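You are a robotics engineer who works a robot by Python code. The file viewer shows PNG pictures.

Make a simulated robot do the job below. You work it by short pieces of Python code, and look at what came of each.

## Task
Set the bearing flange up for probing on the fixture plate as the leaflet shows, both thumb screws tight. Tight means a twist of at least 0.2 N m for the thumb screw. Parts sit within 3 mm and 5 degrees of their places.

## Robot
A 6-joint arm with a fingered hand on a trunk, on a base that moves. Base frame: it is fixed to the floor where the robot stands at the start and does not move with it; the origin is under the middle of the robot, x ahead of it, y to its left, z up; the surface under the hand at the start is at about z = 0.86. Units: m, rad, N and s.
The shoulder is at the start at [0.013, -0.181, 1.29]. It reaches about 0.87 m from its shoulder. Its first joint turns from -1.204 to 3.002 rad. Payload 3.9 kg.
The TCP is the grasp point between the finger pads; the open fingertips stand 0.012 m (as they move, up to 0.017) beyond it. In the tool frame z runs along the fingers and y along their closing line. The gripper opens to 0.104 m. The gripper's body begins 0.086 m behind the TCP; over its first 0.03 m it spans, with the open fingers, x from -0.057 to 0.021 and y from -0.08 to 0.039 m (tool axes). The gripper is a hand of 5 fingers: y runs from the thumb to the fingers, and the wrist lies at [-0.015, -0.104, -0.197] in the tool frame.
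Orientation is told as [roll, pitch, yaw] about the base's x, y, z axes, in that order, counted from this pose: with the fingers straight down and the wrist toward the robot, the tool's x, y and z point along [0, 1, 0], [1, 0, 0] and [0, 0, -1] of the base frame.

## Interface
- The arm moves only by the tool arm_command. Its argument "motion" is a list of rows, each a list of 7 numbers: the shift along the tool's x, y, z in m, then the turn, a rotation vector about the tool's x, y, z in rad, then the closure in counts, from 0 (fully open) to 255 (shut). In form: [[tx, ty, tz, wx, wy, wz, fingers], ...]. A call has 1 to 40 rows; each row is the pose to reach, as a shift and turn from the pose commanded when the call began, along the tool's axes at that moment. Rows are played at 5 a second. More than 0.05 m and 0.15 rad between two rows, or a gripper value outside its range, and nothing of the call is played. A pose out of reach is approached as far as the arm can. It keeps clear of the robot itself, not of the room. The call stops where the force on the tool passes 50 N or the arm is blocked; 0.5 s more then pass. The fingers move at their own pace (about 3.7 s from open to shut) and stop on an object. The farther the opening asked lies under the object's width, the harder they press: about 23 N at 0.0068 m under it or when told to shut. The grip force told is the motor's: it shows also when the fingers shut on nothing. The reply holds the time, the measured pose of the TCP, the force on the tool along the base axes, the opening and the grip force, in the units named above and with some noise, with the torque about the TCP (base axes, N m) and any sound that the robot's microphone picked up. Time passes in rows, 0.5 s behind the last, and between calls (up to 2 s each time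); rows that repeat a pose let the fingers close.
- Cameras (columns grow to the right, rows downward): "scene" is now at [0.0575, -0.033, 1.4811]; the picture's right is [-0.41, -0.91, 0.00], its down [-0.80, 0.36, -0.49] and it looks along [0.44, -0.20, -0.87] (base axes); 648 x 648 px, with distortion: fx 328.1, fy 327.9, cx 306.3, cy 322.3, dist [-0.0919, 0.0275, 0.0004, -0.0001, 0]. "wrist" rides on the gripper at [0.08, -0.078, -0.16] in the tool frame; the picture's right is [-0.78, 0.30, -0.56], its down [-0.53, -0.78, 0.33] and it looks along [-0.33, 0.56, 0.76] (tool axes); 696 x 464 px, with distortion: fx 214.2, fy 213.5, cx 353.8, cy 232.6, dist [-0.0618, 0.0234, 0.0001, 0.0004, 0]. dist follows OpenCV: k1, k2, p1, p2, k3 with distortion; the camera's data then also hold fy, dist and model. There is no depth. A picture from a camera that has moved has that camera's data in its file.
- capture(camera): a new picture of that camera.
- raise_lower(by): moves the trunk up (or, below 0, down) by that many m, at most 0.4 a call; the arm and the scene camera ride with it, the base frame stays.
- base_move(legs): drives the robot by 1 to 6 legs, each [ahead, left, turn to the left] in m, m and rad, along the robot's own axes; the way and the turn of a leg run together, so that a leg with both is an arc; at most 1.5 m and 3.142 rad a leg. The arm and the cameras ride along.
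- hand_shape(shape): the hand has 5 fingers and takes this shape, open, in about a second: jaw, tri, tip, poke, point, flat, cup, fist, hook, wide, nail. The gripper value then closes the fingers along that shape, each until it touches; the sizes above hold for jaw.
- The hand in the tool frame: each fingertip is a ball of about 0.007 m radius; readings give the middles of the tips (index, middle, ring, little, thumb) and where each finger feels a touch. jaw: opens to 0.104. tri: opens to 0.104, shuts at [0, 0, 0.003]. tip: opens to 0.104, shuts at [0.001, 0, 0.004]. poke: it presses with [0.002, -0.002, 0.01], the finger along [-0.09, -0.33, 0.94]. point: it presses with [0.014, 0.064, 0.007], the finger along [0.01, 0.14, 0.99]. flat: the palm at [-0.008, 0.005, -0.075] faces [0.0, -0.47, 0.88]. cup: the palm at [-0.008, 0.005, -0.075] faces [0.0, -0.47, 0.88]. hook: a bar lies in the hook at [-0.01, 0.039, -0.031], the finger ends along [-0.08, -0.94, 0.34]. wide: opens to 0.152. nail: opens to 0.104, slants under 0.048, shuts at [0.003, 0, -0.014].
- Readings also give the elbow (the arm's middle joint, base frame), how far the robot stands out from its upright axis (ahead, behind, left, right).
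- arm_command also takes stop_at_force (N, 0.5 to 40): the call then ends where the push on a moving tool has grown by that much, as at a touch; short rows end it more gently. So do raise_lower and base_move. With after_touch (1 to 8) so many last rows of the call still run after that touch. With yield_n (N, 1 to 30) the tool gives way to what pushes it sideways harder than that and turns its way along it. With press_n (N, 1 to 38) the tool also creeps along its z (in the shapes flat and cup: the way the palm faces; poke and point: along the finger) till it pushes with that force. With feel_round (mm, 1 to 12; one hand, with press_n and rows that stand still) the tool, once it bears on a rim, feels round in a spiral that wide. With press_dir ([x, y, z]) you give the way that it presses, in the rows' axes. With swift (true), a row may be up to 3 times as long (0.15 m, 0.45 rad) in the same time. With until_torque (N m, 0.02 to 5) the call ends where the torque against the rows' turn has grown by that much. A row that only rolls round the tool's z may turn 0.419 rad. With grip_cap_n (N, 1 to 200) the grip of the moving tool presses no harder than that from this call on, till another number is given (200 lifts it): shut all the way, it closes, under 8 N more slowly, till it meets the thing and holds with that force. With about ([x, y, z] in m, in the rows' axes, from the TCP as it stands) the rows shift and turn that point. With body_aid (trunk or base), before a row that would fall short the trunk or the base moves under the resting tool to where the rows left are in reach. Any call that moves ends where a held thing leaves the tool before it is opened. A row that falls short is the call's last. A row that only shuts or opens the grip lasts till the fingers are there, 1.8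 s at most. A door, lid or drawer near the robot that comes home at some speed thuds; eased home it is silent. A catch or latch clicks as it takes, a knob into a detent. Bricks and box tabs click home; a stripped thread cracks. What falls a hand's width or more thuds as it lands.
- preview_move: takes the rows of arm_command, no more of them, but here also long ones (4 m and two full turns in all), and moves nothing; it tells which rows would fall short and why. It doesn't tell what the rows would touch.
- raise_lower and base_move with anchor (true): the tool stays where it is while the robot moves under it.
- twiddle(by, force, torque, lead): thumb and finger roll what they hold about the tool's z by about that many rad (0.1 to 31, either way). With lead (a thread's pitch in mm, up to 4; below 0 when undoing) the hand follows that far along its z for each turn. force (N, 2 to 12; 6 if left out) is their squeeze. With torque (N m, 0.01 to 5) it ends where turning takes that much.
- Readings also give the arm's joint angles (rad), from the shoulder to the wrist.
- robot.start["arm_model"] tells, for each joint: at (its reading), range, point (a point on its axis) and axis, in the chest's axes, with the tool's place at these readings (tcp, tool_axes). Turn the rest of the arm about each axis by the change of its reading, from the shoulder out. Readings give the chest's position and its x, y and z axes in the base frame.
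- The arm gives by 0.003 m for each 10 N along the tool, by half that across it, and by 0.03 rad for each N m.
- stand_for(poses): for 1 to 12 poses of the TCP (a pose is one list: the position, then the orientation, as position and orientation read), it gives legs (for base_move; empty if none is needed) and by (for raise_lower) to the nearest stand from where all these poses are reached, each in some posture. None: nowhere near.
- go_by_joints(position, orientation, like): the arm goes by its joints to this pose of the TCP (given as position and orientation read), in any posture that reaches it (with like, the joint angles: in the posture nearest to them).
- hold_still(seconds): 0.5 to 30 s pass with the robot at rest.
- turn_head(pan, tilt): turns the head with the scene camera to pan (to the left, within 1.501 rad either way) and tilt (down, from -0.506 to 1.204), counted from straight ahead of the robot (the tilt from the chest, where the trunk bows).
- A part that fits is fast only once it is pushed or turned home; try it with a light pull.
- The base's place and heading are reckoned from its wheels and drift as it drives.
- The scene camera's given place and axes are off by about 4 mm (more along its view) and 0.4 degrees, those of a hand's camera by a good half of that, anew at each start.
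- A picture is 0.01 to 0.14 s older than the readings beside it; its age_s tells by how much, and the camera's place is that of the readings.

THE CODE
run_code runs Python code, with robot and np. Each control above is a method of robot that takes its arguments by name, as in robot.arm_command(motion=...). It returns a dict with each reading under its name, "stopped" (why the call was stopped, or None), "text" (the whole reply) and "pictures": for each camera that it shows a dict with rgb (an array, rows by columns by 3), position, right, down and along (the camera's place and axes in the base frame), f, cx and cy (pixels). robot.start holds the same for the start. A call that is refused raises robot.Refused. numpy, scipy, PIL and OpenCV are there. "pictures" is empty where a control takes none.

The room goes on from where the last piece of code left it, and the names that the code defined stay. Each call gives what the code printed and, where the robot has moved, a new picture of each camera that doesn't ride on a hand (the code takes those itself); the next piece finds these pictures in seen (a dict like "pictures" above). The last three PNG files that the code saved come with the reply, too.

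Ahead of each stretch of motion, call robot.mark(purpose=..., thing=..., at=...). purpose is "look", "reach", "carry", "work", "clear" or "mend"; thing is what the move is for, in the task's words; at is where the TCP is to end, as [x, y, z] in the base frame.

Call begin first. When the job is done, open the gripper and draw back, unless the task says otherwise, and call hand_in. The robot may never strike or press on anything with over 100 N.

Request:
begin()

```text
The code runs in /workdir/runs/start0.
time: 0.0
position: [0.4579, -0.3716, 1.065]
orientation: [-0.001, 0.002, 0.001]
wrist_force: [-1.1, -1.5, -0.2]
moment: [0.04, 0.01, -0.05]
grip_width: 0.1037
grip_force: 0.0
shape: jaw
fingertips: [[0.0059, 0.0583, 0.0036], [-0.011, 0.0599, 0.0041], [-0.0283, 0.06, -0.0002], [-0.0437, 0.0577, -0.0196], [0.0, -0.059, 0.0017]]
joint angles: [0.264, 0.885, 0.0, 2.159, 0.794, -1.578, 0.443]
elbow: [0.0963, -0.4367, 1.0953]
trunk travel left (down, up): [-0.392, 0.065]
robot x, y, heading: [0.0012, -0.0016, 0.003]
stands out: [0.534, 0.284, 0.284, 0.521]
chest position: [-0.0263, -0.0042, 1.2893]
chest axes: [[0.9999, 0.0, -0.0128], [0.0, 1.0, 0.0035], [0.0128, -0.0035, 0.9999]]
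head pan, tilt: [-0.426, 1.049]
at 0 s; pictures: scene
```

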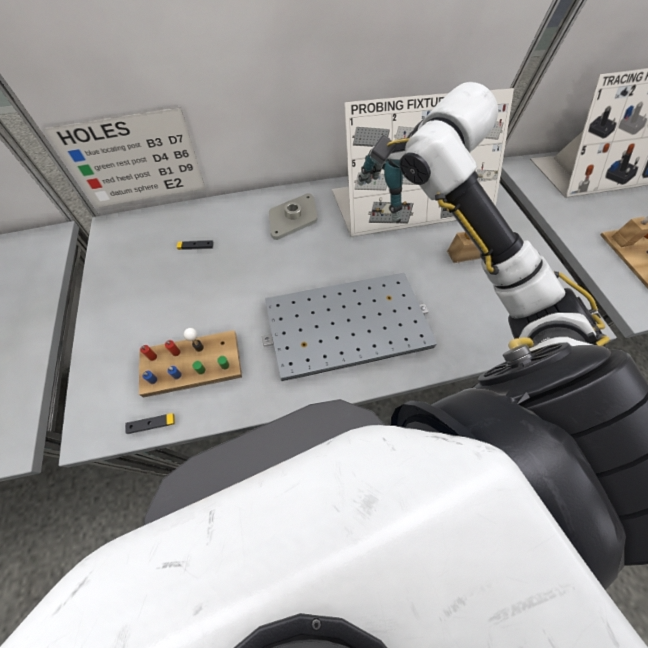

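```python
from PIL import Image
import cv2, json
print({k:(v if k not in('pictures','text') else '') for k,v in robot.start.items()})
s=robot.capture(camera='scene'); w=robot.capture(camera='wrist')
print(s['text']); print(w['text'])
S=s['pictures']['scene']; W=w['pictures']['wrist']
print({k:v for k,v in S.items() if k!='rgb'}); print({k:v for k,v in W.items() if k!='rgb'})
def save(p,name,box=None,k=2):
    im=Image.fromarray(p['rgb'] if isinstance(p,dict) else p)
    if box: im=im.crop(box)
    im=im.resize((int(im.width*k),int(im.height*k)),Image.LANCZOS); im.save(name)
save(S,'s.png',(330,70,530,250),5); save(W,'w.png',None,2); save(S,'s2.png',(30,90,460,450),3)
```

```text
{'stopped': None, 'text': '', 'time': 0.0, 'position': [0.4579, -0.3716, 1.065], 'orientation': [-0.001, 0.002, 0.001], 'wrist_force': [-1.1, -1.5, -0.2], 'moment': [0.04, 0.01, -0.05], 'grip_width': 0.1037, 'grip_force': 0.0, 'shape': 'jaw', 'fingertips': [[0.0059, 0.0583, 0.0036], [-0.011, 0.0599, 0.0041], [-0.0283, 0.06, -0.0002], [-0.0437, 0.0577, -0.0196], [0.0, -0.059, 0.0017]], 'joint angles': [0.264, 0.885, 0.0, 2.159, 0.794, -1.578, 0.443], 'elbow': [0.0963, -0.4367, 1.0953], 'trunk travel left (down, up)': [-0.392, 0.065], 'robot x, y, heading': [0.0012, -0.0016, 0.003], 'stands out': [0.534, 0.284, 0.284, 0.521], 'chest position': [-0.0263, -0.0042, 1.2893], 'chest axes': [[0.9999, 0.0, -0.0128], [0.0, 1.0, 0.0035], [0.0128, -0.0035, 0.9999]], 'head pan, tilt': [-0.426, 1.049], 'pictures': '', 'arm_model': {'at': [0.26372, 0.88453, 0.0, 2.15967, 0.7936, -1.5776, 0.44262], 'range': [[-1.15192, 2.96706], [-0.40143, 2.56563], [0.0, 0.0], [0.03491, 2.51327], [-2.86234, 2.86234], [-2.00713, 2.00713], [-3.00197, 3.00197]], 'point': [[0.0394, -0.107, 0.0014], [0.0394, -0.1767, 0.0017], [0.0558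, -0.2538, -0.0588], [0.1229, -0.4335, -0.192], [0.212, -0.4108, -0.149], [0.3794, -0.3776, -0.018], [0.413, -0.3779, -0.0615]], 'axis': [[0.0, -1.0, 0.0035], [-0.9653, -0.0009, -0.2612], [0.0, 0.0, 0.0], [-0.2021, -0.631, 0.749], [0.7108, 0.4317, 0.5554], [0.3386, -0.902, 0.2677], [0.6118, -0.0051, -0.791]], 'slides': [False, False, False, False, False, False, False], 'tcp': [0.4863, -0.3638, -0.214], 'tool_axes': [[0.0002, 1.0, -0.0063], [0.9999, -0.0002, 0.0125], [0.0125, -0.0063, -0.9999]]}}
taken
taken
{'position': array([ 0.0575, -0.033 ,  1.4811]), 'right': array([-0.4135, -0.9105,  0.0021]), 'down': array([-0.7954,  0.3601, -0.4874]), 'along': array([ 0.4431, -0.2032, -0.8732]), 'f': 328.1, 'cx': 306.3, 'cy': 322.3, 'fy': 327.9, 'dist': array([-0.0919,  0.0275,  0.0004, -0.0001,  0.    ]), 'model': 'radial', 'age_s': 0.037}
{'position': array([ 0.3796, -0.2918,  1.2243]), 'right': array([ 0.2957, -0.7764,  0.5566]), 'down': array([-0.7766, -0.5346, -0.3332]), 'along': array([ 0.5563, -0.3337, -0.7611]), 'f': 214.2, 'cx': 353.8, 'cy': 232.6, 'fy': 213.5, 'dist': array([-0.0618,  0.0234,  0.0001,  0.0004,  0.    ]), 'model': 'radial', 'age_s': 0.036}
at 0 s; pictures: s.png, w.png, s2.png
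```

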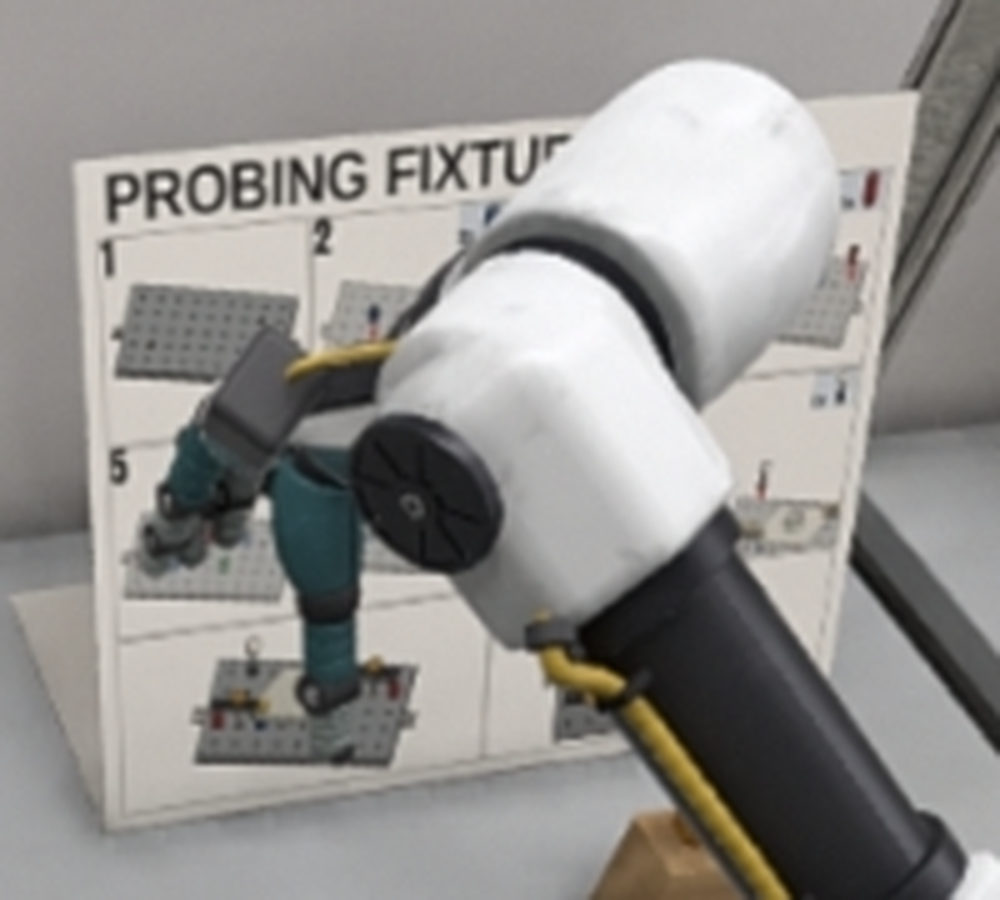

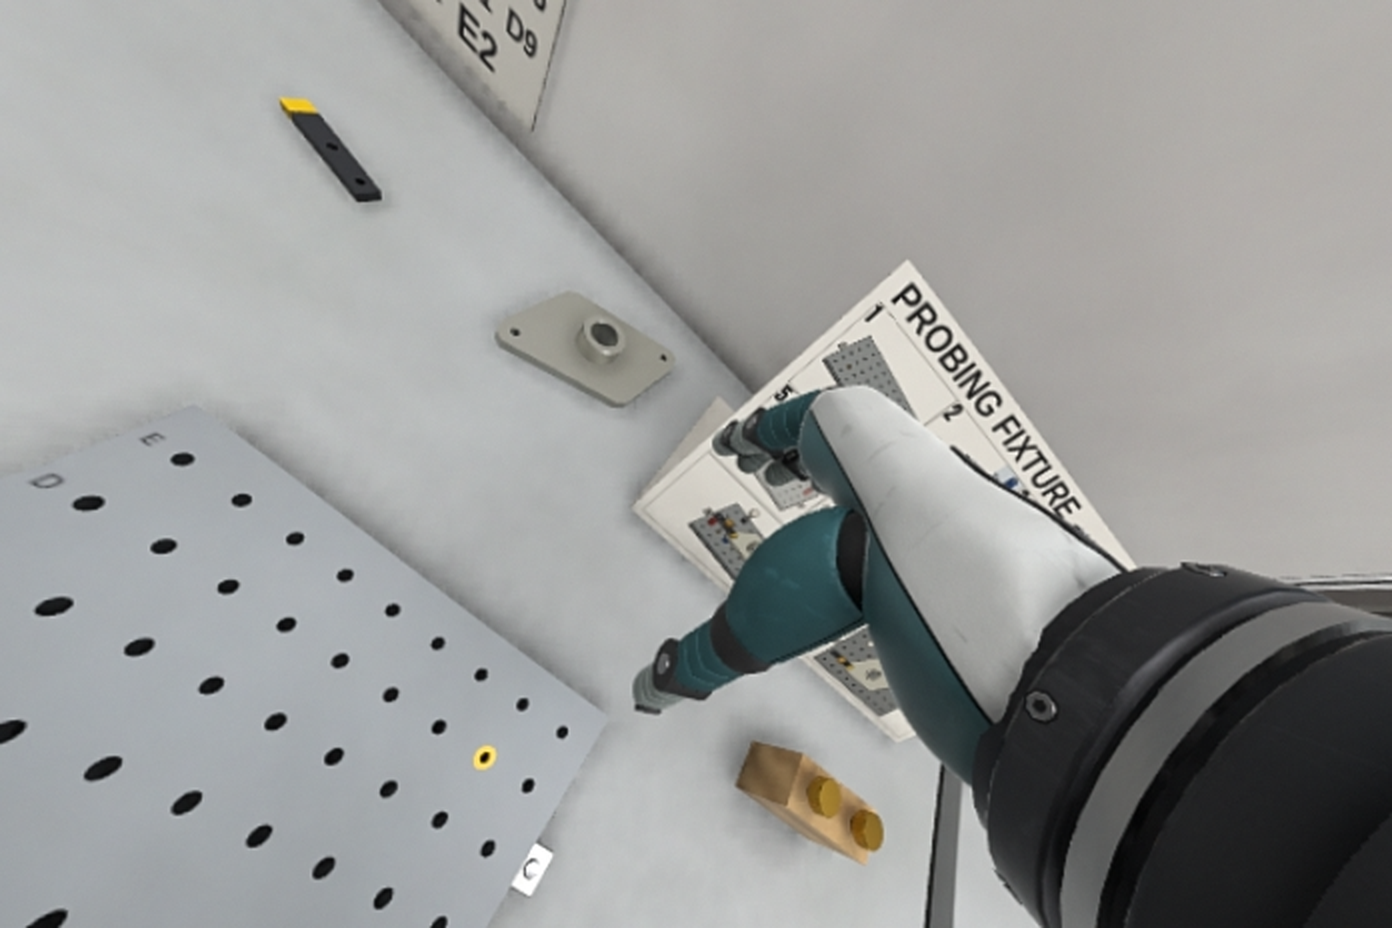

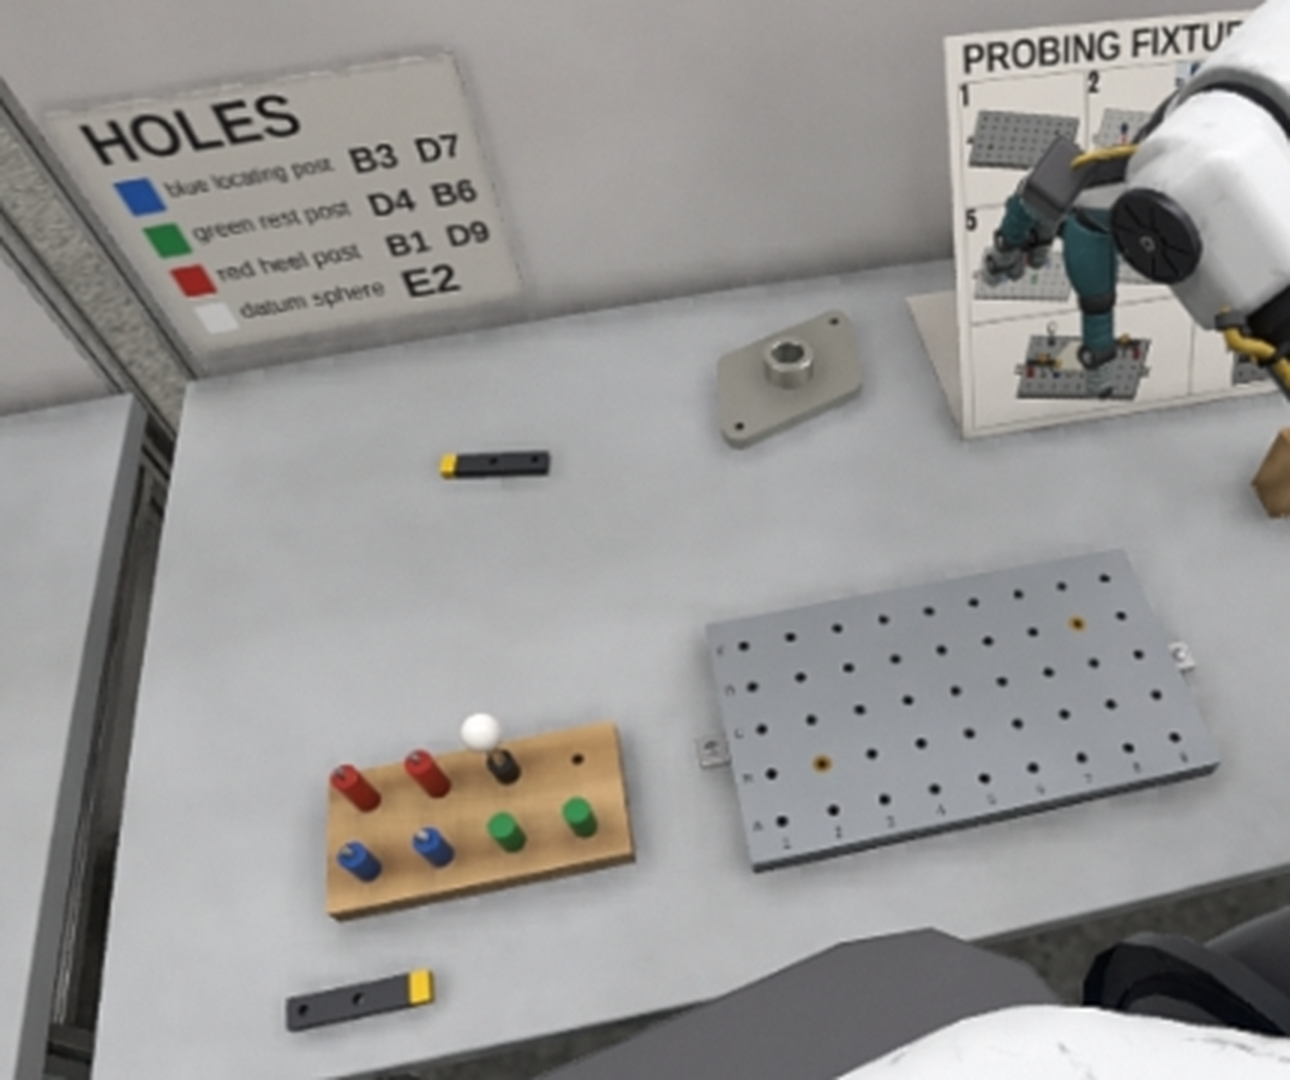

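```python
from scipy.spatial.transform import Rotation as Rot
from scipy.optimize import least_squares
np.set_printoptions(precision=4,suppress=True,linewidth=160)
R0=np.array([[0,1,0],[1,0,0],[0,0,-1.]]).T
def Rof(o): return Rot.from_euler('xyz',o).as_matrix()@R0
def oof(R): return Rot.from_matrix(R@R0.T).as_euler('xyz')
def Kof(p): return np.array([[p['f'],0,p['cx']],[0,p['fy'],p['cy']],[0,0,1.]])
def Rc(p):
    M=np.array([p['right'],p['down'],p['along']]).T
    u,_,v=np.linalg.svd(M); return u@v
def ray(p,uv):
    uv=np.array(uv,float).reshape(-1,1,2)
    n=cv2.undistortPointsIter(uv,Kof(p),np.array(p['dist']),None,None,(3,50,1e-9)).reshape(-1,2)
    d=np.c_[n,np.ones(len(n))]@Rc(p).T
    return d/np.linalg.norm(d,axis=1)[:,None]
def onz(p,uv,z):
    d=ray(p,uv); o=np.array(p['position']); t=(z-o[2])/d[:,2]
    return np.squeeze(o+d*t[:,None])
def proj(p,X):
    X=np.array(X,float).reshape(-1,3); c=(X-np.array(p['position']))@Rc(p)
    return np.squeeze(cv2.projectPoints(c,np.zeros(3),np.zeros(3),Kof(p),np.array(p['dist']))[0])
def tri(obs):
    A=np.zeros((3,3));b=np.zeros(3)
    for p,uv in obs:
        d=ray(p,uv)[0];M=np.eye(3)-np.outer(d,d);A+=M;b+=M@np.array(p['position'])
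    X=np.linalg.solve(A,b)
    return X,[proj(p,X)-np.array(uv) for p,uv in obs]
def avg(cam,n=8):
    ps=[robot.capture(camera=cam)['pictures'][cam] for _ in range(n)]
    p=dict(ps[-1]); p['fl']=np.mean([q['rgb'].astype(float) for q in ps],0); p['rgb']=p['fl'].round().astype(np.uint8)
    for k in('position','right','down','along'): p[k]=np.mean([q[k] for q in ps],0)
    return p
import time; t=time.time()
S0=avg('scene'); W0=avg('wrist'); print(time.time()-t)
def c3(x,y): return ((x+.5)/3-.5+30,(y+.5)/3-.5+90)
def c2(x,y): return ((x+.5)/2-.5,(y+.5)/2-.5)
for n,a,b in [('E1',(743,646),(182,459)),('E9',(1104,578),(562,732)),('D8',(1077,624),(484,757)),('C2',(811,720),(139,647)),('fl h1',(739,426),(515,331)),('fl h2',(833,321),(663,357)),('strap mid',(493,461),(332,146))]:
    print(n,tri([(S0,c3(*a)),(W0,c2(*b))]))
save(S0,'s2.png',(110,300,270,450),7)
```

```text
10.630118608474731
E1 (array([ 0.4255, -0.1342,  0.8807]), [array([0.5969, 0.3988]), array([-0.14  , -1.3508])])
E9 (array([ 0.3681, -0.4056,  0.8852]), [array([ 1.5496, -0.2371]), array([-1.6274, -1.9325])])
D8 (array([ 0.3412, -0.365 ,  0.8842]), [array([ 1.4827, -0.0999]), array([-1.4554, -2.1128])])
C2 (array([ 0.3492, -0.1701,  0.861 ]), [array([7.6752, 2.4271]), array([ -5.8518, -15.1775])])
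fl h1 (array([ 0.6433, -0.2153,  0.8666]), [array([0.0292, 0.0398]), array([ 0.0165, -0.0646])])
fl h2 (array([ 0.7431, -0.3493,  0.8559]), [array([0.0923, 0.1663]), array([ 0.085 , -0.2066])])
strap mid (array([ 0.6926, -0.0124,  0.8687]), [array([-0.116 , -0.2087]), array([-0.0993,  0.34  ])])
at 0 s; pictures: s2.png
```

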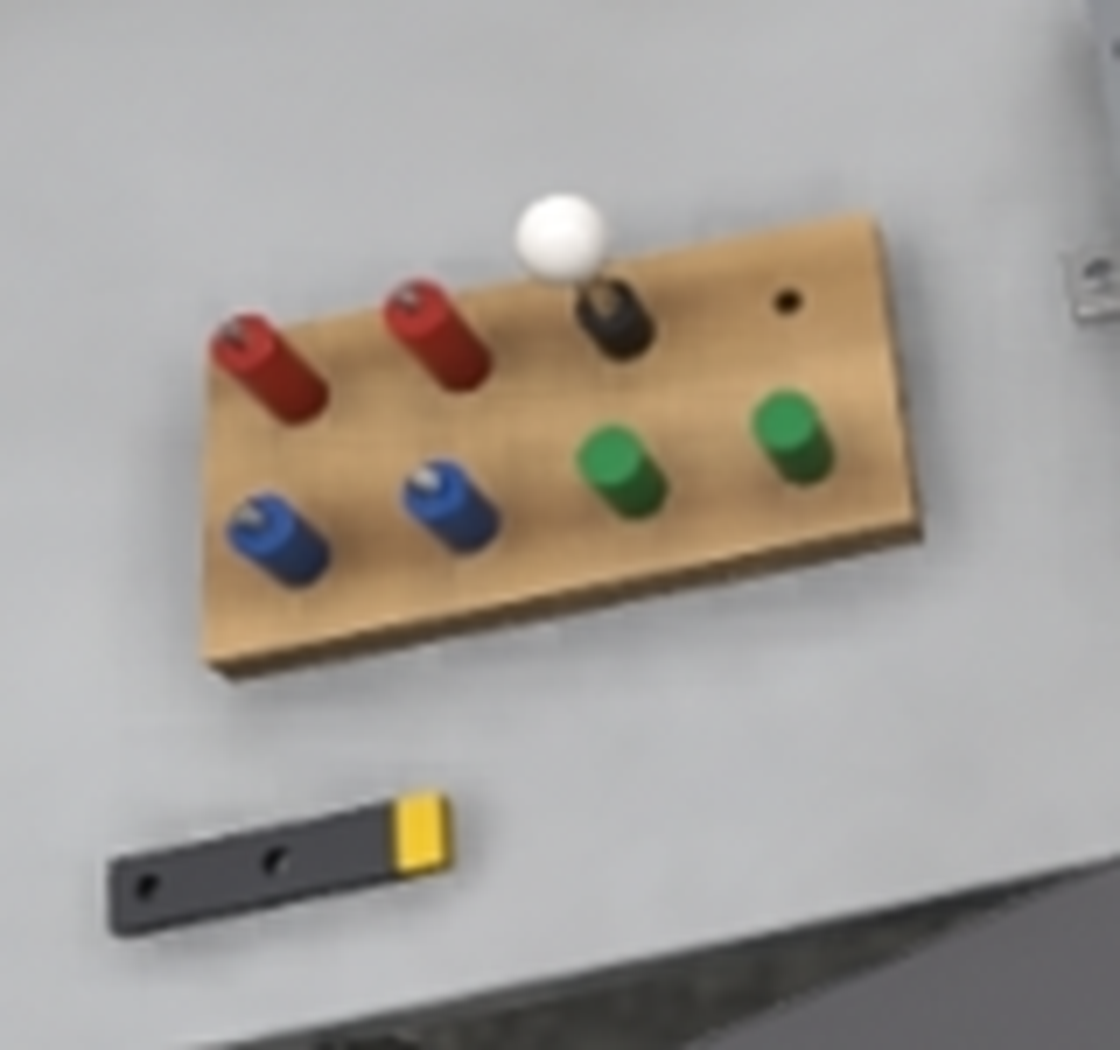

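```python
def gray(p): return p['fl'].mean(2) if 'fl' in p else p['rgb'].astype(float).mean(2)
def blob(p,uv,r=4,it=3):
    g=gray(p); u,v=uv
    for _ in range(it):
        x0,y0=int(round(u)),int(round(v)); R=int(np.ceil(r+2))
        if x0-R<0 or y0-R<0 or x0+R>=g.shape[1] or y0+R>=g.shape[0]: return None
        w=g[y0-R:y0+R+1,x0-R:x0+R+1]; yy,xx=np.mgrid[y0-R:y0+R+1,x0-R:x0+R+1]
        d=np.hypot(xx-u,yy-v); bg=np.median(w[(d>r)&(d<=r+2)])
        lo=w[d<=r].min()
        if bg-lo<25: return None
        m=np.clip((bg-w)-0.2*(bg-lo),0,None)*(d<=r)
        u,v=(m*xx).sum()/m.sum(),(m*yy).sum()/m.sum()
    return np.array([u,v])
# scene: homography from 4 corners
cs={ (0,0):c3(782,821),(4,0):c3(743,646),(4,8):c3(1104,578),(0,8):c3(1174,737)}
Hs=cv2.getPerspectiveTransform(np.float32(list(cs.keys())),np.float32(onz(S0,list(cs.values()),0.88)[:,:2]))
obsS={}
for i in range(5):
    for j in range(9):
        q=Hs@[i,j,1]; q=q[:2]/q[2]
        b=blob(S0,proj(S0,[*q,0.88]),3.5)
        if b is not None: obsS[(i,j)]=b
P=onz(S0,list(obsS.values()),0.88); A=np.c_[np.array(list(obsS.keys())),np.ones(len(obsS))]
co=np.linalg.lstsq(A,P[:,:2],rcond=None)[0]; print(len(obsS),co,np.linalg.norm(co[:2],axis=1),np.abs(A@co-P[:,:2]).max())
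cw={(4,0):c2(182,459),(4,8):c2(562,732),(3,0):c2(89,503),(1,7):c2(383,898)}
Hw=cv2.getPerspectiveTransform(np.float32(list(cw.keys())),np.float32(onz(W0,list(cw.values()),0.88)[:,:2]))
obsW={}
for i in range(5):
    for j in range(9):
        q=Hw@[i,j,1]; q=q[:2]/q[2]; uv=proj(W0,[*q,0.88])
        r=max(np.linalg.norm(proj(W0,[q[0]+.004*np.cos(a),q[1]+.004*np.sin(a),0.88])-uv) for a in np.arange(0,6.3,.5))
        b=blob(W0,uv,r+2)
        if b is not None and (i,j) not in[(1,1),(3,7)]: obsW[(i,j)]=b
P=onz(W0,list(obsW.values()),0.88); A=np.c_[np.array(list(obsW.keys())),np.ones(len(obsW))]
co=np.linalg.lstsq(A,P[:,:2],rcond=None)[0]; print(len(obsW),co,np.linalg.norm(co[:2],axis=1),np.abs(A@co-P[:,:2]).max())
def c7(x,y): return ((x+.5)/7-.5+110,(y+.5)/7-.5+300)
print('rack hole',onz(S0,c7(788,301),0.88))
for n,a in [('b1',(260,523)),('b2',(436,491)),('g1',(612,457)),('g2',(786,420))]: print(n,onz(S0,c7(*a),0.91))
for a in [(205,658),(915,517),(872,213)]: print(onz(S0,c7(*a),0.88))
print('leaflet',onz(S0,(351,235),0.86),onz(S0,(440,221),0.86))
print('table edge',onz(S0,(59,464),.86),onz(S0,(630,338),.86),onz(S0,(93,217),.86),onz(S0,(340,176),.86))
```

```text
45 [[ 0.034  -0.007 ]
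 [-0.007  -0.0339]
 [ 0.2917 -0.1059]] [0.0347 0.0346] 0.0003216733300482333
30 [[ 0.0345 -0.0072]
 [-0.0073 -0.0344]
 [ 0.2863 -0.1062]] [0.0353 0.0352] 7.693989945034563e-05
rack hole [0.3902 0.003  0.88  ]
b1 [0.369  0.1518 0.91  ]
b2 [0.3585 0.1054 0.91  ]
g1 [0.3486 0.0589 0.91  ]
g2 [0.3396 0.0125 0.91  ]
[0.3524 0.1838 0.88  ]
[ 0.3119 -0.0093  0.88  ]
[ 0.4077 -0.0286  0.88  ]
leaflet [ 0.5596 -0.3888  0.86  ] [ 0.5092 -0.636   0.86  ]
table edge [0.289  0.3573 0.86  ] [ 0.0328 -0.8301  0.86  ] [0.924  0.2246 0.86  ] [ 0.784 -0.474  0.86 ]
at 0 s; pictures: none, as the robot has not moved
```

```python
from scipy.spatial.transform import Slerp
cmd={'p':np.array(robot.start['position']),'R':Rof([0,0,0]),'g':0}
last=robot.start; LOG=[]
def rowof(p,R,g):
    return [*map(float,cmd['R'].T@(np.array(p)-cmd['p'])),*map(float,Rot.from_matrix(cmd['R'].T@R).as_rotvec()),float(g)]
def cnt(w): return float(np.clip(255*(1-w/0.104),0,255))
YP=-0.206
for nm,p,o in [('b1',[0.369,0.152,0.90],[0,0,0.58]),('b1',[0.369,0.152,0.90],[0,0,YP]),('b1up',[0.369,0.152,1.0],[0,0,0.58]),('b1up',[0.369,0.152,1.0],[0,0,YP]),('B1',[0.321,-0.113,0.91],[0,0,0.58]),('B1',[0.321,-0.113,0.91],[0,0,YP]),('B1up',[0.321,-0.113,1.0],[0,0,0.58]),('B1up',[0.321,-0.113,1.0],[0,0,YP]),('B6',[0.285,-0.285,0.90],[0,0,0.58]),('B6',[0.285,-0.285,0.90],[0,0,YP]),('B6up',[0.285,-0.285,0.98],[0,0,0.58]),('D9',[0.332,-0.403,0.91],[0,0,0.58]),('D9',[0.332,-0.403,0.91],[0,0,YP]),('fl',[0.69,-0.28,0.89],[0,0,0]),('st',[0.69,-0.01,0.86],[0,0,0]),('st2',[0.30,0.18,0.86],[0,0,YP])]:
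    print(nm,o,robot.preview_move(motion=[rowof(p,Rof(o),0)])['text'],'|',robot.stand_for(poses=[p+o])['text'])
```

```text
b1 [0, 0, 0.58] would fall short: row 1 (row 1: the arm would meet the robot's body; short by 0.362 m and 0.367 rad; no clear posture reaches the last pose from here; it does with the base 0.0 m ahead and 0.3 to the left; with body_aid the robot looks for a place from which the rows are in reach)
fingertips at the last pose, as now bent (base frame): [[0.414, 0.191, 0.899], [0.424, 0.177, 0.898], [0.434, 0.163, 0.902], [0.44, 0.149, 0.921], [0.32, 0.121, 0.9]] | legs: [[0.0, 0.225, 0.0]]
by: 0.0
b1 [0, 0, -0.206] would fall short: row 1 (row 1: the arm would meet the robot's body; short by 0.386 m and 0.14 rad; no clear posture reaches the last pose from here; it does with the base 0.0 m ahead and 0.45 to the left; with body_aid the robot looks for a place from which the rows are in reach)
fingertips at the last pose, as now bent (base frame): [[0.427, 0.148, 0.899], [0.425, 0.131, 0.898], [0.421, 0.114, 0.902], [0.416, 0.1, 0.921], [0.311, 0.166, 0.9]] | legs: [[-0.15, 0.15, 0.0], [0.0, 0.0, 0.262]]
by: 0.0
b1up [0, 0, 0.58] would fall short: row 1 (row 1: joint 5 at its end (1 is at the shoulder); short by 0.379 m and 0.401 rad; no clear posture reaches the last pose from here; it does with the base 0.0 m ahead and 0.2 to the left; with body_aid the robot looks for a place from which the rows are in reach)
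fingertips at the last pose, as now bent (base frame): [[0.414, 0.191, 0.999], [0.425, 0.177, 0.998], [0.434, 0.163, 1.002], [0.44, 0.149, 1.021], [0.32, 0.121, 1.0]] | legs: [[0.0, 0.225, 0.0]]
by: 0.0
b1up [0, 0, -0.206] would fall short: row 1 (row 1: the arm would meet the robot's body; short by 0.369 m and 0.157 rad; no clear posture reaches the last pose from here; it does with the base 0.0 m ahead and 0.45 to the left; with body_aid the robot looks for a place from which the rows are in reach)
fingertips at the last pose, as now bent (base frame): [[0.427, 0.148, 0.999], [0.425, 0.131, 0.998], [0.421, 0.114, 1.002], [0.416, 0.1, 1.021], [0.311, 0.166, 1.0]] | legs: [[-0.15, 0.15, 0.0], [0.0, 0.0, 0.262]]
by: 0.0
B1 [0, 0, 0.58] would fall short: row 1 (row 1: the arm would meet the robot's body; short by 0.102 m and 0.175 rad; another posture of the arm reaches the last pose; with body_aid the robot looks for a place from which the rows are in reach)
fingertips at the last pose, as now bent (base frame): [[0.366, -0.074, 0.909], [0.376, -0.088, 0.908], [0.386, -0.102, 0.912], [0.392, -0.116, 0.931], [0.272, -0.144, 0.91]] | legs: []
by: 0.0
B1 [0, 0, -0.206] would fall short: row 1 (row 1: the arm would meet the robot's body; short by 0.154 m and 0.087 rad; no clear posture reaches the last pose from here; it does with the base 0.0 m ahead and 0.1 to the left; it does with the tool turned by [0.436, 0.279, 0.0] rad about the base axes; with body_aid the robot looks for a place from which the rows are in reach)
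fingertips at the last pose, as now bent (base frame): [[0.379, -0.117, 0.909], [0.377, -0.134, 0.908], [0.373, -0.151, 0.912], [0.368, -0.165, 0.931], [0.263, -0.099, 0.91]] | legs: [[0.0, 0.15, 0.0]]
by: 0.0
B1up [0, 0, 0.58] would fall short: row 1 (row 1: joint 3, 5 at its end (1 is at the shoulder); short by 0.105 m and 0.209 rad; the last pose is in reach with the trunk moved by 0.05 m; with body_aid the robot looks for a place from which the rows are in reach)
fingertips at the last pose, as now bent (base frame): [[0.366, -0.074, 0.999], [0.376, -0.088, 0.998], [0.386, -0.102, 1.002], [0.392, -0.116, 1.021], [0.272, -0.144, 1.0]] | legs: []
by: 0.0
B1up [0, 0, -0.206] would fall short: row 1 (row 1: the arm would meet the robot's body; short by 0.129 m and 0.087 rad; no clear posture reaches the last pose from here; it does with the base -0.141 m ahead and 0.141 to the left; it does with the tool turned by [0.436, 0.279, 0.0] rad about the base axes; with body_aid the robot looks for a place from which the rows are in reach)
fingertips at the last pose, as now bent (base frame): [[0.379, -0.117, 0.999], [0.377, -0.134, 0.998], [0.373, -0.151, 1.002], [0.368, -0.165, 1.021], [0.263, -0.099, 1.0]] | legs: [[0.0, 0.15, 0.0]]
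by: 0.0
B6 [0, 0, 0.58] would fall short: row 1 (row 1: the arm can't take that pose from this posture; short by 0.199 m and 0.454 rad; the last pose is in reach with the trunk moved by 0.05 m; with body_aid the robot looks for a place from which the rows are in reach)
fingertips at the last pose, as now bent (base frame): [[0.33, -0.246, 0.899], [0.34, -0.26, 0.898], [0.35, -0.274, 0.902], [0.356, -0.288, 0.921], [0.236, -0.316, 0.9]] | legs: [[-0.075, 0.0, 0.0]]
by: 0.0
B6 [0, 0, -0.206] every row is in reach
fingertips at the last pose, as now bent (base frame): [[0.343, -0.289, 0.899], [0.34, -0.306, 0.898], [0.337, -0.323, 0.902], [0.332, -0.337, 0.921], [0.227, -0.271, 0.9]] | legs: []
by: 0.0
B6up [0, 0, 0.58] would fall short: row 1 (row 1: the arm can't take that pose from this posture; short by 0.169 m and 0.454 rad; the last pose is in reach with the trunk moved by -0.35 m; with body_aid the robot looks for a place from which the rows are in reach)
fingertips at the last pose, as now bent (base frame): [[0.33, -0.246, 0.979], [0.34, -0.26, 0.978], [0.35, -0.274, 0.982], [0.356, -0.288, 1.001], [0.236, -0.316, 0.98]] | legs: [[0.0, -0.075, 0.0]]
by: 0.0
D9 [0, 0, 0.58] would fall short: row 1 (row 1: the arm can't take that pose from this posture; short by 0.162 m and 0.454 rad; the last pose is in reach with the trunk moved by 0.05 m; with body_aid the robot looks for a place from which the rows are in reach)
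fingertips at the last pose, as now bent (base frame): [[0.377, -0.364, 0.909], [0.387, -0.378, 0.908], [0.397, -0.392, 0.912], [0.403, -0.406, 0.931], [0.283, -0.434, 0.91]] | legs: [[-0.075, 0.0, 0.0]]
by: 0.0
D9 [0, 0, -0.206] would fall short: row 1 (row 1: the arm can't take that pose from this posture; short by 0.149 m and 0.157 rad; the last pose is in reach with the trunk moved by 0.05 m; with body_aid the robot looks for a place from which the rows are in reach)
fingertips at the last pose, as now bent (base frame): [[0.39, -0.407, 0.909], [0.387, -0.424, 0.908], [0.384, -0.441, 0.912], [0.379, -0.455, 0.931], [0.274, -0.389, 0.91]] | legs: [[-0.075, 0.0, 0.0]]
by: 0.0
fl [0, 0, 0] every row is in reach
fingertips at the last pose, as now bent (base frame): [[0.748, -0.272, 0.889], [0.749, -0.289, 0.888], [0.749, -0.306, 0.892], [0.747, -0.321, 0.911], [0.631, -0.278, 0.89]] | legs: []
by: -0.3
st [0, 0, 0] would fall short: row 1 (row 1: the arm would meet the robot's body; short by 0.15 m and 0.0 rad; another posture of the arm reaches the last pose; with body_aid the robot looks for a place from which the rows are in reach)
fingertips at the last pose, as now bent (base frame): [[0.748, -0.002, 0.859], [0.749, -0.019, 0.858], [0.749, -0.036, 0.862], [0.747, -0.051, 0.881], [0.631, -0.008, 0.86]] | legs: [[0.0, 0.0, 0.262]]
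by: -0.2
st2 [0, 0, -0.206] would fall short: row 1 (row 1: the arm would meet the robot's body; short by 0.436 m and 0.14 rad; no clear posture reaches the last pose from here; it does with the base 0.0 m ahead and 0.45 to the left; with body_aid the robot looks for a place from which the rows are in reach)
fingertips at the last pose, as now bent (base frame): [[0.358, 0.176, 0.859], [0.356, 0.159, 0.858], [0.352, 0.142, 0.862], [0.347, 0.128, 0.881], [0.242, 0.194, 0.86]] | legs: [[-0.225, 0.15, 0.0], [0.0, 0.0, 0.262]]
by: 0.0
at 0 s; pictures: scene
```

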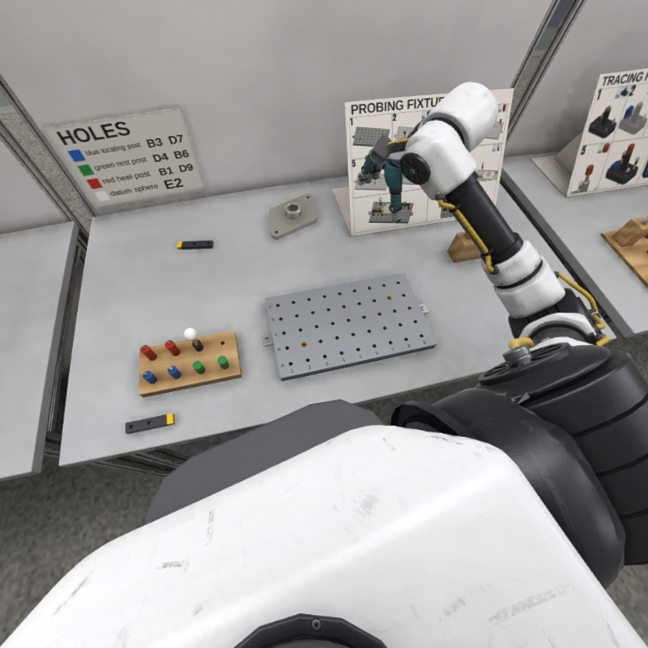

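```python
AM=robot.start['arm_model']; qa=np.array(AM['at']); QR=np.array(AM['range']); AP=np.array(AM['point']); AX=np.array(AM['axis'])
TA=np.array(AM['tool_axes']).T; u,_,v=np.linalg.svd(TA); TA=u@v
JI=[0,1,3,4,5,6]
def fk(q,pts=False):
    R=np.eye(3);t=np.zeros(3);P=[]
    for i in JI:
        P.append(R@AP[i]+t)
        Ri=cv2.Rodrigues(AX[i]/np.linalg.norm(AX[i])*(q[i]-qa[i]))[0]
        t=R@(AP[i]-Ri@AP[i])+t; R=R@Ri
    if pts: return np.array(P)
    return R@np.array(AM['tcp'])+t,R@TA
CP=np.array(robot.start['chest position']); CA=np.array(robot.start['chest axes']).T
def ik(p,R,q0=None,cp=None,ca=None):
    cp=CP if cp is None else cp; ca=CA if ca is None else ca
    q0=qa if q0 is None else np.array(q0)
    pc=ca.T@(np.array(p)-cp); Rc_=ca.T@R
    def f(x):
        q=np.zeros(7);q[JI]=x;a,b=fk(q)
        return np.r_[a-pc,0.3*cv2.Rodrigues(b.T@Rc_)[0].ravel()]
    r=least_squares(f,q0[JI],method='lm',max_nfev=200); q=np.zeros(7);q[JI]=r.x
    m=np.minimum(q-QR[:,0],QR[:,1]-q)[JI]
    return q,np.linalg.norm(r.fun),m.min(),JI[m.argmin()]
print(CA@fk(robot.start['joint angles'])[0]+CP)
t=time.time()
for yaw in [0,0.4,0.8,1.2]:
  for z in [0.90,0.99]:
    print('yaw',yaw,'z',z)
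    for x in [0.6,0.55,0.5,0.45,0.4,0.35,0.3]:
        s=''
        for y in [0.2,0.1,0,-0.1,-0.2,-0.3,-0.4,-0.5,-0.6,-0.7]:
            q,e,m,j=ik([x,y,z],Rof([0,0,yaw]))
            s+=('   ----     ' if e>1e-3 else ' %5.2f/%d/%.1f'%(m,j,q[1]))
        print(x,s)
print(time.time()-t)
```

```text
[ 0.4572 -0.3675  1.0678]
yaw 0 z 0.9
0.6  -0.28/1/-0.7 -0.23/1/-0.6 -0.10/1/-0.5  0.10/1/-0.3  0.33/1/-0.1  0.58/1/0.2  0.79/1/0.4  0.84/3/0.5   ----        ----     
0.55  -0.39/1/-0.8 -0.33/1/-0.7 -0.19/1/-0.6  0.04/1/-0.4  0.32/1/-0.1  0.61/1/0.2  0.76/5/0.5  0.86/5/0.6  0.50/3/0.7   ----     
0.5  -0.52/1/-0.9 -0.46/1/-0.9 -0.30/1/-0.7 -0.03/1/-0.4  0.30/1/-0.1  0.61/5/0.3  0.76/5/0.6  0.90/5/0.8 -0.25/0/2.2   ----     
0.45  -0.67/1/-1.1 -0.64/1/-1.0 -0.45/1/-0.8 -0.13/1/-0.5  0.28/1/-0.1  0.49/3/0.3  0.61/3/0.7   ----      -0.05/0/2.0   ----     
0.4  -1.26/1/-1.7 -0.92/1/-1.3 -0.65/1/-1.1 -0.25/1/-0.6  0.25/1/-0.2  0.33/3/0.4  0.46/3/1.0  0.54/0/1.5   ----       0.77/3/1.1
0.35    ----        ----      -0.98/1/-1.4 -0.40/1/-0.8  0.18/3/-0.2  0.19/3/0.6   ----        ----        ----       1.01/3/1.3
0.3    ----        ----        ----      -0.59/1/-1.0 -0.12/0/2.4  0.08/3/0.8   ----        ----        ----       0.16/4/1.6
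yaw 0 z 0.99
0.6  -0.36/1/-0.8 -0.29/1/-0.7 -0.15/1/-0.5  0.07/1/-0.3  0.33/1/-0.1  0.50/5/0.2  0.59/5/0.4  0.70/5/0.6   ----        ----     
0.55  -0.48/1/-0.9 -0.42/1/-0.8 -0.26/1/-0.7 -0.01/1/-0.4  0.31/1/-0.1  0.41/5/0.2  0.54/5/0.5  0.67/5/0.7  0.75/5/0.8   ----     
0.5  -0.64/1/-1.0 -0.59/1/-1.0 -0.40/1/-0.8 -0.10/1/-0.5  0.29/1/-0.1  0.35/5/0.3  0.57/5/0.7  0.76/5/0.9 -0.53/4/2.3   ----     
0.45  -1.36/1/-1.8 -0.86/1/-1.3 -0.60/1/-1.0 -0.22/1/-0.6  0.23/5/-0.1  0.34/3/0.4  0.45/3/1.0  0.69/3/1.3  1.02/5/1.2  0.68/3/1.0
0.4    ----        ----      -0.95/1/-1.3 -0.38/1/-0.8  0.18/5/-0.2  0.15/3/0.6   ----        ----        ----       0.93/5/1.3
0.35    ----        ----        ----      -0.60/1/-1.0  0.03/3/-0.2   ----        ----        ----        ----        ----     
0.3    ----        ----        ----      -0.92/1/-1.3 -0.17/3/2.1   ----        ----        ----        ----        ----     
yaw 0.4 z 0.9
0.6  -0.26/1/-0.7 -0.17/1/-0.6 -0.02/1/-0.4  0.19/1/-0.2  0.43/1/0.0  0.67/1/0.3  0.74/5/0.4   ----        ----        ----     
0.55  -0.37/1/-0.8 -0.27/1/-0.7 -0.10/1/-0.5  0.15/1/-0.2  0.44/1/0.0  0.62/5/0.3  0.71/5/0.5  0.75/5/0.7   ----        ----     
0.5  -0.50/1/-0.9 -0.40/1/-0.8 -0.20/1/-0.6  0.10/1/-0.3  0.45/1/0.0  0.61/5/0.4  0.75/5/0.7  0.79/5/0.8  0.35/3/0.8   ----     
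0.45  -0.66/1/-1.1 -0.56/1/-1.0 -0.32/1/-0.7  0.03/1/-0.4  0.46/5/0.1  0.52/3/0.5  0.69/3/0.8 -0.91/4/2.3  0.79/5/1.0   ----     
0.4  -0.91/1/-1.3 -0.79/1/-1.2 -0.48/1/-0.9 -0.05/1/-0.5  0.31/3/0.1  0.36/3/0.7  0.25/0/1.8   ----       0.98/5/1.2   ----     
0.35    ----      -1.49/1/-1.9 -0.69/1/-1.1 -0.16/1/-0.6  0.15/3/0.1  0.22/3/0.9   ----        ----       0.58/4/1.5   ----     
0.3    ----        ----      -0.99/1/-1.4 -0.28/1/-0.7 -0.04/0/2.1   ----        ----        ----        ----       0.72/3/1.2
yaw 0.4 z 0.99
0.6  -0.32/1/-0.7 -0.23/1/-0.6 -0.06/1/-0.5  0.17/1/-0.2  0.42/5/0.0  0.46/5/0.3  0.54/5/0.5  0.62/5/0.6   ----        ----     
0.55  -0.45/1/-0.9 -0.35/1/-0.8 -0.15/1/-0.6  0.12/1/-0.3  0.32/5/0.0  0.41/5/0.4  0.52/5/0.6  0.57/5/0.7   ----        ----     
0.5  -0.61/1/-1.0 -0.51/1/-0.9 -0.28/1/-0.7  0.05/1/-0.3  0.24/5/0.1  0.40/5/0.5  0.61/5/0.8 -0.60/4/2.3  0.58/5/0.9   ----     
0.45  -0.85/1/-1.2 -0.73/1/-1.1 -0.44/1/-0.8 -0.03/1/-0.4  0.18/5/0.1  0.37/3/0.6  0.55/3/1.1 -0.07/4/2.1  0.70/5/1.1   ----     
0.4    ----      -1.31/1/-1.7 -0.66/1/-1.1 -0.15/1/-0.5  0.14/5/0.1  0.20/3/1.0   ----        ----       0.86/4/1.5   ----     
0.35    ----        ----      -1.04/1/-1.4 -0.29/1/-0.7 -0.02/3/0.2   ----        ----        ----        ----       0.64/5/1.3
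0.3    ----        ----        ----      -0.47/1/-0.9 -0.18/3/0.2   ----        ----        ----        ----       0.05/4/1.7
yaw 0.8 z 0.9
0.6  -0.20/1/-0.6 -0.09/1/-0.5  0.08/1/-0.3  0.29/1/-0.1  0.51/1/0.1  0.56/5/0.3  0.62/5/0.5   ----        ----        ----     
0.55  -0.30/1/-0.7 -0.18/1/-0.6  0.01/1/-0.4  0.26/1/-0.1  0.46/5/0.1  0.51/5/0.4  0.54/5/0.5   ----        ----        ----     
0.5  -0.42/1/-0.8 -0.29/1/-0.7 -0.07/1/-0.5  0.23/1/-0.2  0.41/5/0.2  0.51/5/0.5  0.57/5/0.7 -1.01/4/2.5   ----        ----     
0.45  -0.57/1/-1.0 -0.42/1/-0.8 -0.17/1/-0.6  0.19/1/-0.2  0.39/5/0.2  0.58/5/0.6  0.70/5/0.8  0.64/5/0.9   ----        ----     
0.4  -0.76/1/-1.2 -0.60/1/-1.0 -0.29/1/-0.7  0.14/1/-0.3  0.36/3/0.3  0.46/3/0.8   ----       0.86/5/1.1  0.52/5/1.0   ----     
0.35  -1.13/1/-1.5 -0.85/1/-1.2 -0.44/1/-0.8  0.07/1/-0.3  0.20/3/0.4  0.31/3/1.1   ----       0.58/4/1.6  0.71/5/1.2   ----     
0.3    ----      -1.44/1/-1.8 -0.64/1/-1.0 -0.01/1/-0.4  0.06/3/0.5   ----        ----        ----       0.46/4/1.5   ----     
yaw 0.8 z 0.99
0.6  -0.25/1/-0.7 -0.14/1/-0.5  0.04/1/-0.4  0.27/1/-0.1  0.33/5/0.1  0.37/5/0.3  0.41/5/0.5   ----        ----        ----     
0.55  -0.37/1/-0.8 -0.24/1/-0.6 -0.03/1/-0.4  0.23/5/-0.2  0.25/5/0.2  0.33/5/0.4  0.38/5/0.6  0.39/5/0.7   ----        ----     
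0.5  -0.51/1/-0.9 -0.37/1/-0.8 -0.13/1/-0.5  0.13/5/-0.2  0.19/5/0.2  0.35/5/0.5  0.45/5/0.8  0.40/5/0.8   ----        ----     
0.45  -0.71/1/-1.1 -0.55/1/-0.9 -0.25/1/-0.7  0.05/5/-0.2  0.17/5/0.3  0.48/5/0.7  0.66/5/1.0  0.57/5/1.1  0.33/5/0.9   ----     
0.4  -1.04/1/-1.4 -0.79/1/-1.2 -0.41/1/-0.8 -0.03/5/-0.3  0.20/3/0.4  0.31/3/1.1   ----       0.87/4/1.5  0.48/5/1.2   ----     
0.35    ----        ----      -0.63/1/-1.0 -0.10/5/-0.4  0.03/3/0.5   ----        ----        ----       0.60/4/1.6   ----     
0.3    ----        ----      -0.94/1/-1.3 -0.15/5/-0.5 -0.13/3/0.9   ----        ----        ----        ----        ----     
yaw 1.2 z 0.9
0.6    ----      -0.01/1/-0.4  0.15/1/-0.3  0.34/1/-0.1  0.41/5/0.1  0.44/5/0.3   ----        ----        ----        ----     
0.55  -0.21/1/-0.6 -0.09/1/-0.5  0.10/1/-0.3  0.32/5/-0.1  0.31/5/0.2  0.32/5/0.4  0.36/5/0.5   ----        ----        ----     
0.5  -0.32/1/-0.7 -0.18/1/-0.6  0.04/1/-0.4  0.23/5/-0.1  0.25/5/0.2  0.31/5/0.5  0.31/5/0.6   ----        ----        ----     
0.45  -0.44/1/-0.8 -0.29/1/-0.7 -0.04/1/-0.4  0.15/5/-0.1  0.24/5/0.3  0.36/5/0.6 -0.85/4/2.5  0.29/5/0.8   ----        ----     
0.4  -0.60/1/-1.0 -0.43/1/-0.8 -0.14/1/-0.5  0.10/5/-0.1  0.27/5/0.3  0.07/0/2.2  0.03/0/2.1  0.41/5/1.0   ----        ----     
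0.35  -0.82/1/-1.2 -0.61/1/-1.0 -0.26/1/-0.7  0.05/5/-0.2  0.30/3/0.4   ----       0.70/3/1.2  0.64/5/1.2  0.25/5/1.0   ----     
0.3    ----      -0.85/1/-1.3 -0.41/1/-0.8  0.02/5/-0.2  0.14/3/0.6  0.30/3/1.6   ----       0.20/4/1.7  0.43/5/1.2   ----     
yaw 1.2 z 0.99
0.6  -0.16/1/-0.6 -0.04/1/-0.4  0.13/1/-0.3  0.24/5/-0.1  0.22/5/0.2  0.23/5/0.3   ----        ----        ----        ----     
0.55  -0.27/1/-0.7 -0.13/1/-0.5  0.07/1/-0.3  0.12/5/-0.1  0.12/5/0.2  0.16/5/0.4  0.17/5/0.5   ----        ----        ----     
0.5  -0.39/1/-0.8 -0.24/1/-0.6 -0.00/1/-0.4  0.01/5/-0.1  0.08/5/0.2  0.17/5/0.5  0.18/5/0.7  0.14/5/0.7   ----        ----     
0.45  -0.55/1/-0.9 -0.38/1/-0.8 -0.10/1/-0.5 -0.07/5/-0.1  0.08/5/0.3  0.27/5/0.7  0.31/5/0.9  0.18/5/0.9   ----        ----     
0.4  -0.76/1/-1.2 -0.56/1/-1.0 -0.23/1/-0.6 -0.15/5/-0.1  0.15/5/0.5  0.47/3/0.9  0.58/5/1.2  0.37/5/1.1  0.08/5/0.9   ----     
0.35  -1.36/1/-1.8 -0.82/1/-1.2 -0.39/1/-0.8 -0.23/5/-0.2  0.14/3/0.7  0.12/4/2.2   ----       0.55/4/1.6  0.20/5/1.2   ----     
0.3    ----        ----      -0.59/1/-1.0 -0.31/5/-0.3 -0.02/3/1.0   ----        ----        ----       0.54/5/1.5   ----     
10.93004560470581
at 0 s; pictures: none, as the robot has not moved
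```

```python
t=time.time()
def pv(p,R):
    tx=robot.preview_move(motion=[rowof(p,R,0)])['text']
    if tx.startswith('every'): return 'O'
    if "robot's body" in tx.split(';')[0]: return 'b'
    if 'at its end' in tx.split(';')[0]: return 'j'
    return '.'
ys=np.arange(0.1,-0.76,-0.05)
MAP={}
for yaw in [0,0.5]:
  for z in [0.90]:
    print('yaw',yaw,'z',z); print('     '+' '.join('%3d'%round(-y*100) for y in ys))
    for x in [0.65,0.6,0.55,0.5,0.45,0.4,0.35]:
        r=[pv([x,y,z],Rof([0,0,yaw])) for y in ys]; MAP[(yaw,z,x)]=r
        print('%.2f '%x+' '.join('  '+c for c in r))
        if time.time()-t>240: break
print(time.time()-t)
```

```text
yaw 0 z 0.9
     -10  -5   0   5  10  15  20  25  30  35  40  45  50  55  60  65  70  75
0.65   b   b   b   b   O   O   O   O   O   O   O   O   .   .   .   .   .   .
0.60   b   b   b   b   b   O   O   O   O   O   O   O   O   O   .   .   .   .
0.55   b   b   b   b   b   b   O   O   O   O   O   O   O   O   O   .   .   .
0.50   b   b   b   b   b   b   O   O   O   O   O   O   O   O   O   O   .   .
0.45   b   b   b   b   b   b   b   O   O   O   O   O   O   O   O   O   .   .
0.40   b   b   b   b   b   b   b   O   O   O   O   .   .   .   .   .   .   .
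0.35   b   b   b   b   b   b   b   O   O   .   .   .   .   .   .   .   .   .
yaw 0.5 z 0.9
     -10  -5   0   5  10  15  20  25  30  35  40  45  50  55  60  65  70  75
0.65   b   b   b   O   O   O   O   O   O   O   O   .   .   .   .   .   .   .
0.60   b   b   b   b   O   O   O   O   O   O   O   O   .   .   .   .   .   .
0.55   b   b   b   b   b   O   O   O   O   O   O   O   O   .   .   .   .   .
0.50   b   b   b   b   b   O   O   O   O   O   O   O   O   O   .   .   .   .
0.45   b   b   b   b   b   b   O   O   O   O   O   O   O   O   O   .   .   .
0.40   b   b   b   b   b   b   O   O   O   O   O   .   .   .   .   .   .   .
0.35   b   b   b   b   b   b   O   O   O   .   .   .   .   .   .   .   .   .
48.70761179924011
at 0 s; pictures: scene
```

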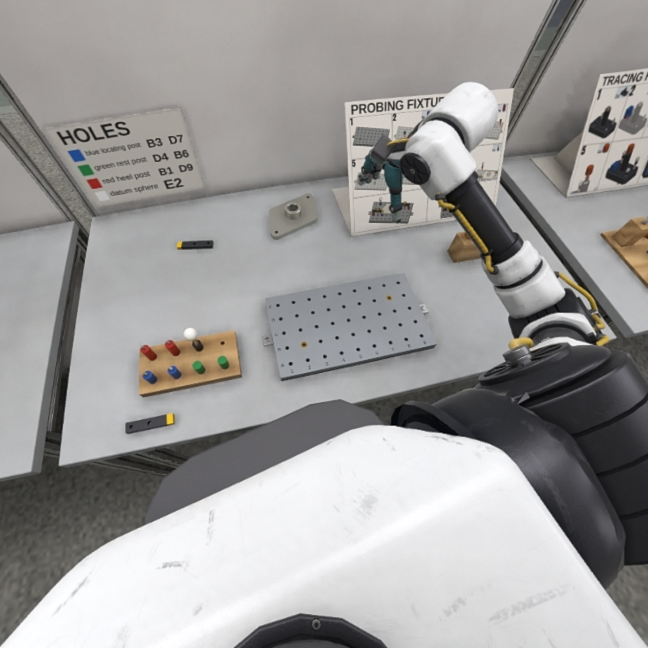

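```python
for (yaw,z,x),r in MAP.items():
    k=r.index('O'); k2=len(r)-1-r[::-1].index('O')
    qb=ik([x,ys[k-1],z],Rof([0,0,yaw]))[0]; qo=ik([x,ys[k],z],Rof([0,0,yaw]))[0]; qe=ik([x,ys[k2],z],Rof([0,0,yaw]),[0.6,0.6,0,1.2,0.8,-1.2,0.4])
    print(yaw,x,'b',qb[:2],'O',qo[:2],'end',qe[0])
print(fk(qa,True))
for p in [[0.5,-0.35,0.9],[0.55,-0.25,0.9]]:
    print(robot.stand_for(poses=[[0.369,0.152,0.90,0,0,0.58],[0.416,0.142,0.97,0,0,0.58],[0.332,-0.403,0.91,0,0,0.2],[0.332,-0.403,0.97,0,0,0.2],[0.285,-0.285,0.90,0,0,0.2],[0.285,-0.285,0.97,0,0,0.2],[0.34,0.012,0.9,0,0,.58]])['text']); break
```

```text
0 0.65 b [ 0.7192 -0.3443] O [ 0.6988 -0.2556] end [ 0.9494  0.3914  0.      0.6219  0.4537 -0.9858 -0.3811]
0 0.6 b [ 0.5318 -0.3032] O [ 0.5267 -0.189 ] end [ 1.0901  0.5631  0.      0.3108  0.6529 -0.9214 -0.6908]
0 0.55 b [ 0.383  -0.2269] O [ 0.3812 -0.082 ] end [ 0.9057  0.6912  0.      0.5373  0.8062 -1.0285 -0.6938]
0 0.5 b [ 0.2473 -0.2748] O [ 0.2447 -0.1   ] end [ 0.9425  0.7962  0.      0.3975  0.9234 -1.0354 -0.873 ]
0 0.45 b [ 0.1099 -0.123 ] O [0.0914 0.1019] end [ 0.4056  0.9683  0.      0.9815  1.1922 -1.0327 -0.5625]
0 0.4 b [-0.0279 -0.1527] O [-0.0601  0.1285] end [-0.9138  1.7684  0.      1.9336 -0.0029 -0.3631  1.7712]
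0 0.35 b [-0.1733 -0.1902] O [-0.2259  0.164 ] end [-0.3317  0.5609  0.      2.3265  0.31   -1.2771  0.3911]
0.5 0.65 b [ 0.7978 -0.3341] O [ 0.7707 -0.2472] end [ 1.147   0.3773  0.      0.3155  0.697  -1.0805 -1.0201]
0.5 0.6 b [ 0.591  -0.2942] O [ 0.5831 -0.1824] end [ 0.8772  0.5112  0.      0.7434  0.8293 -1.2586 -0.9265]
0.5 0.55 b [ 0.4345 -0.2198] O [ 0.4315 -0.0778] end [ 0.7242  0.656   0.      0.9011  0.9923 -1.3055 -0.9255]
0.5 0.5 b [ 0.2973 -0.2672] O [ 0.293  -0.0954] end [ 0.6095  0.8007  0.      0.9443  1.1671 -1.3086 -0.9772]
0.5 0.45 b [ 0.1583 -0.1182] O [0.1409 0.105 ] end [ 0.5391  0.9268  0.      0.8865  1.3291 -1.3084 -1.09  ]
0.5 0.4 b [ 0.0225 -0.1478] O [-0.0082  0.1336] end [-0.2658  1.1502  0.      1.952   1.2061 -0.8255 -0.2054]
0.5 0.35 b [-0.1189 -0.1859] O [-0.1695  0.1723] end [-0.9478  1.7544  0.      2.1022 -0.1172 -0.2406  1.4567]
[[ 0.0394 -0.107   0.0014]
 [ 0.0394 -0.1767  0.0017]
 [ 0.1229 -0.4335 -0.192 ]
 [ 0.212  -0.4108 -0.149 ]
 [ 0.3794 -0.3776 -0.018 ]
 [ 0.413  -0.3779 -0.0615]]
legs: [[-0.3, 0.0, 0.0], [0.0, 0.0, 0.262]]
by: -0.2
at 0 s; pictures: scene
```

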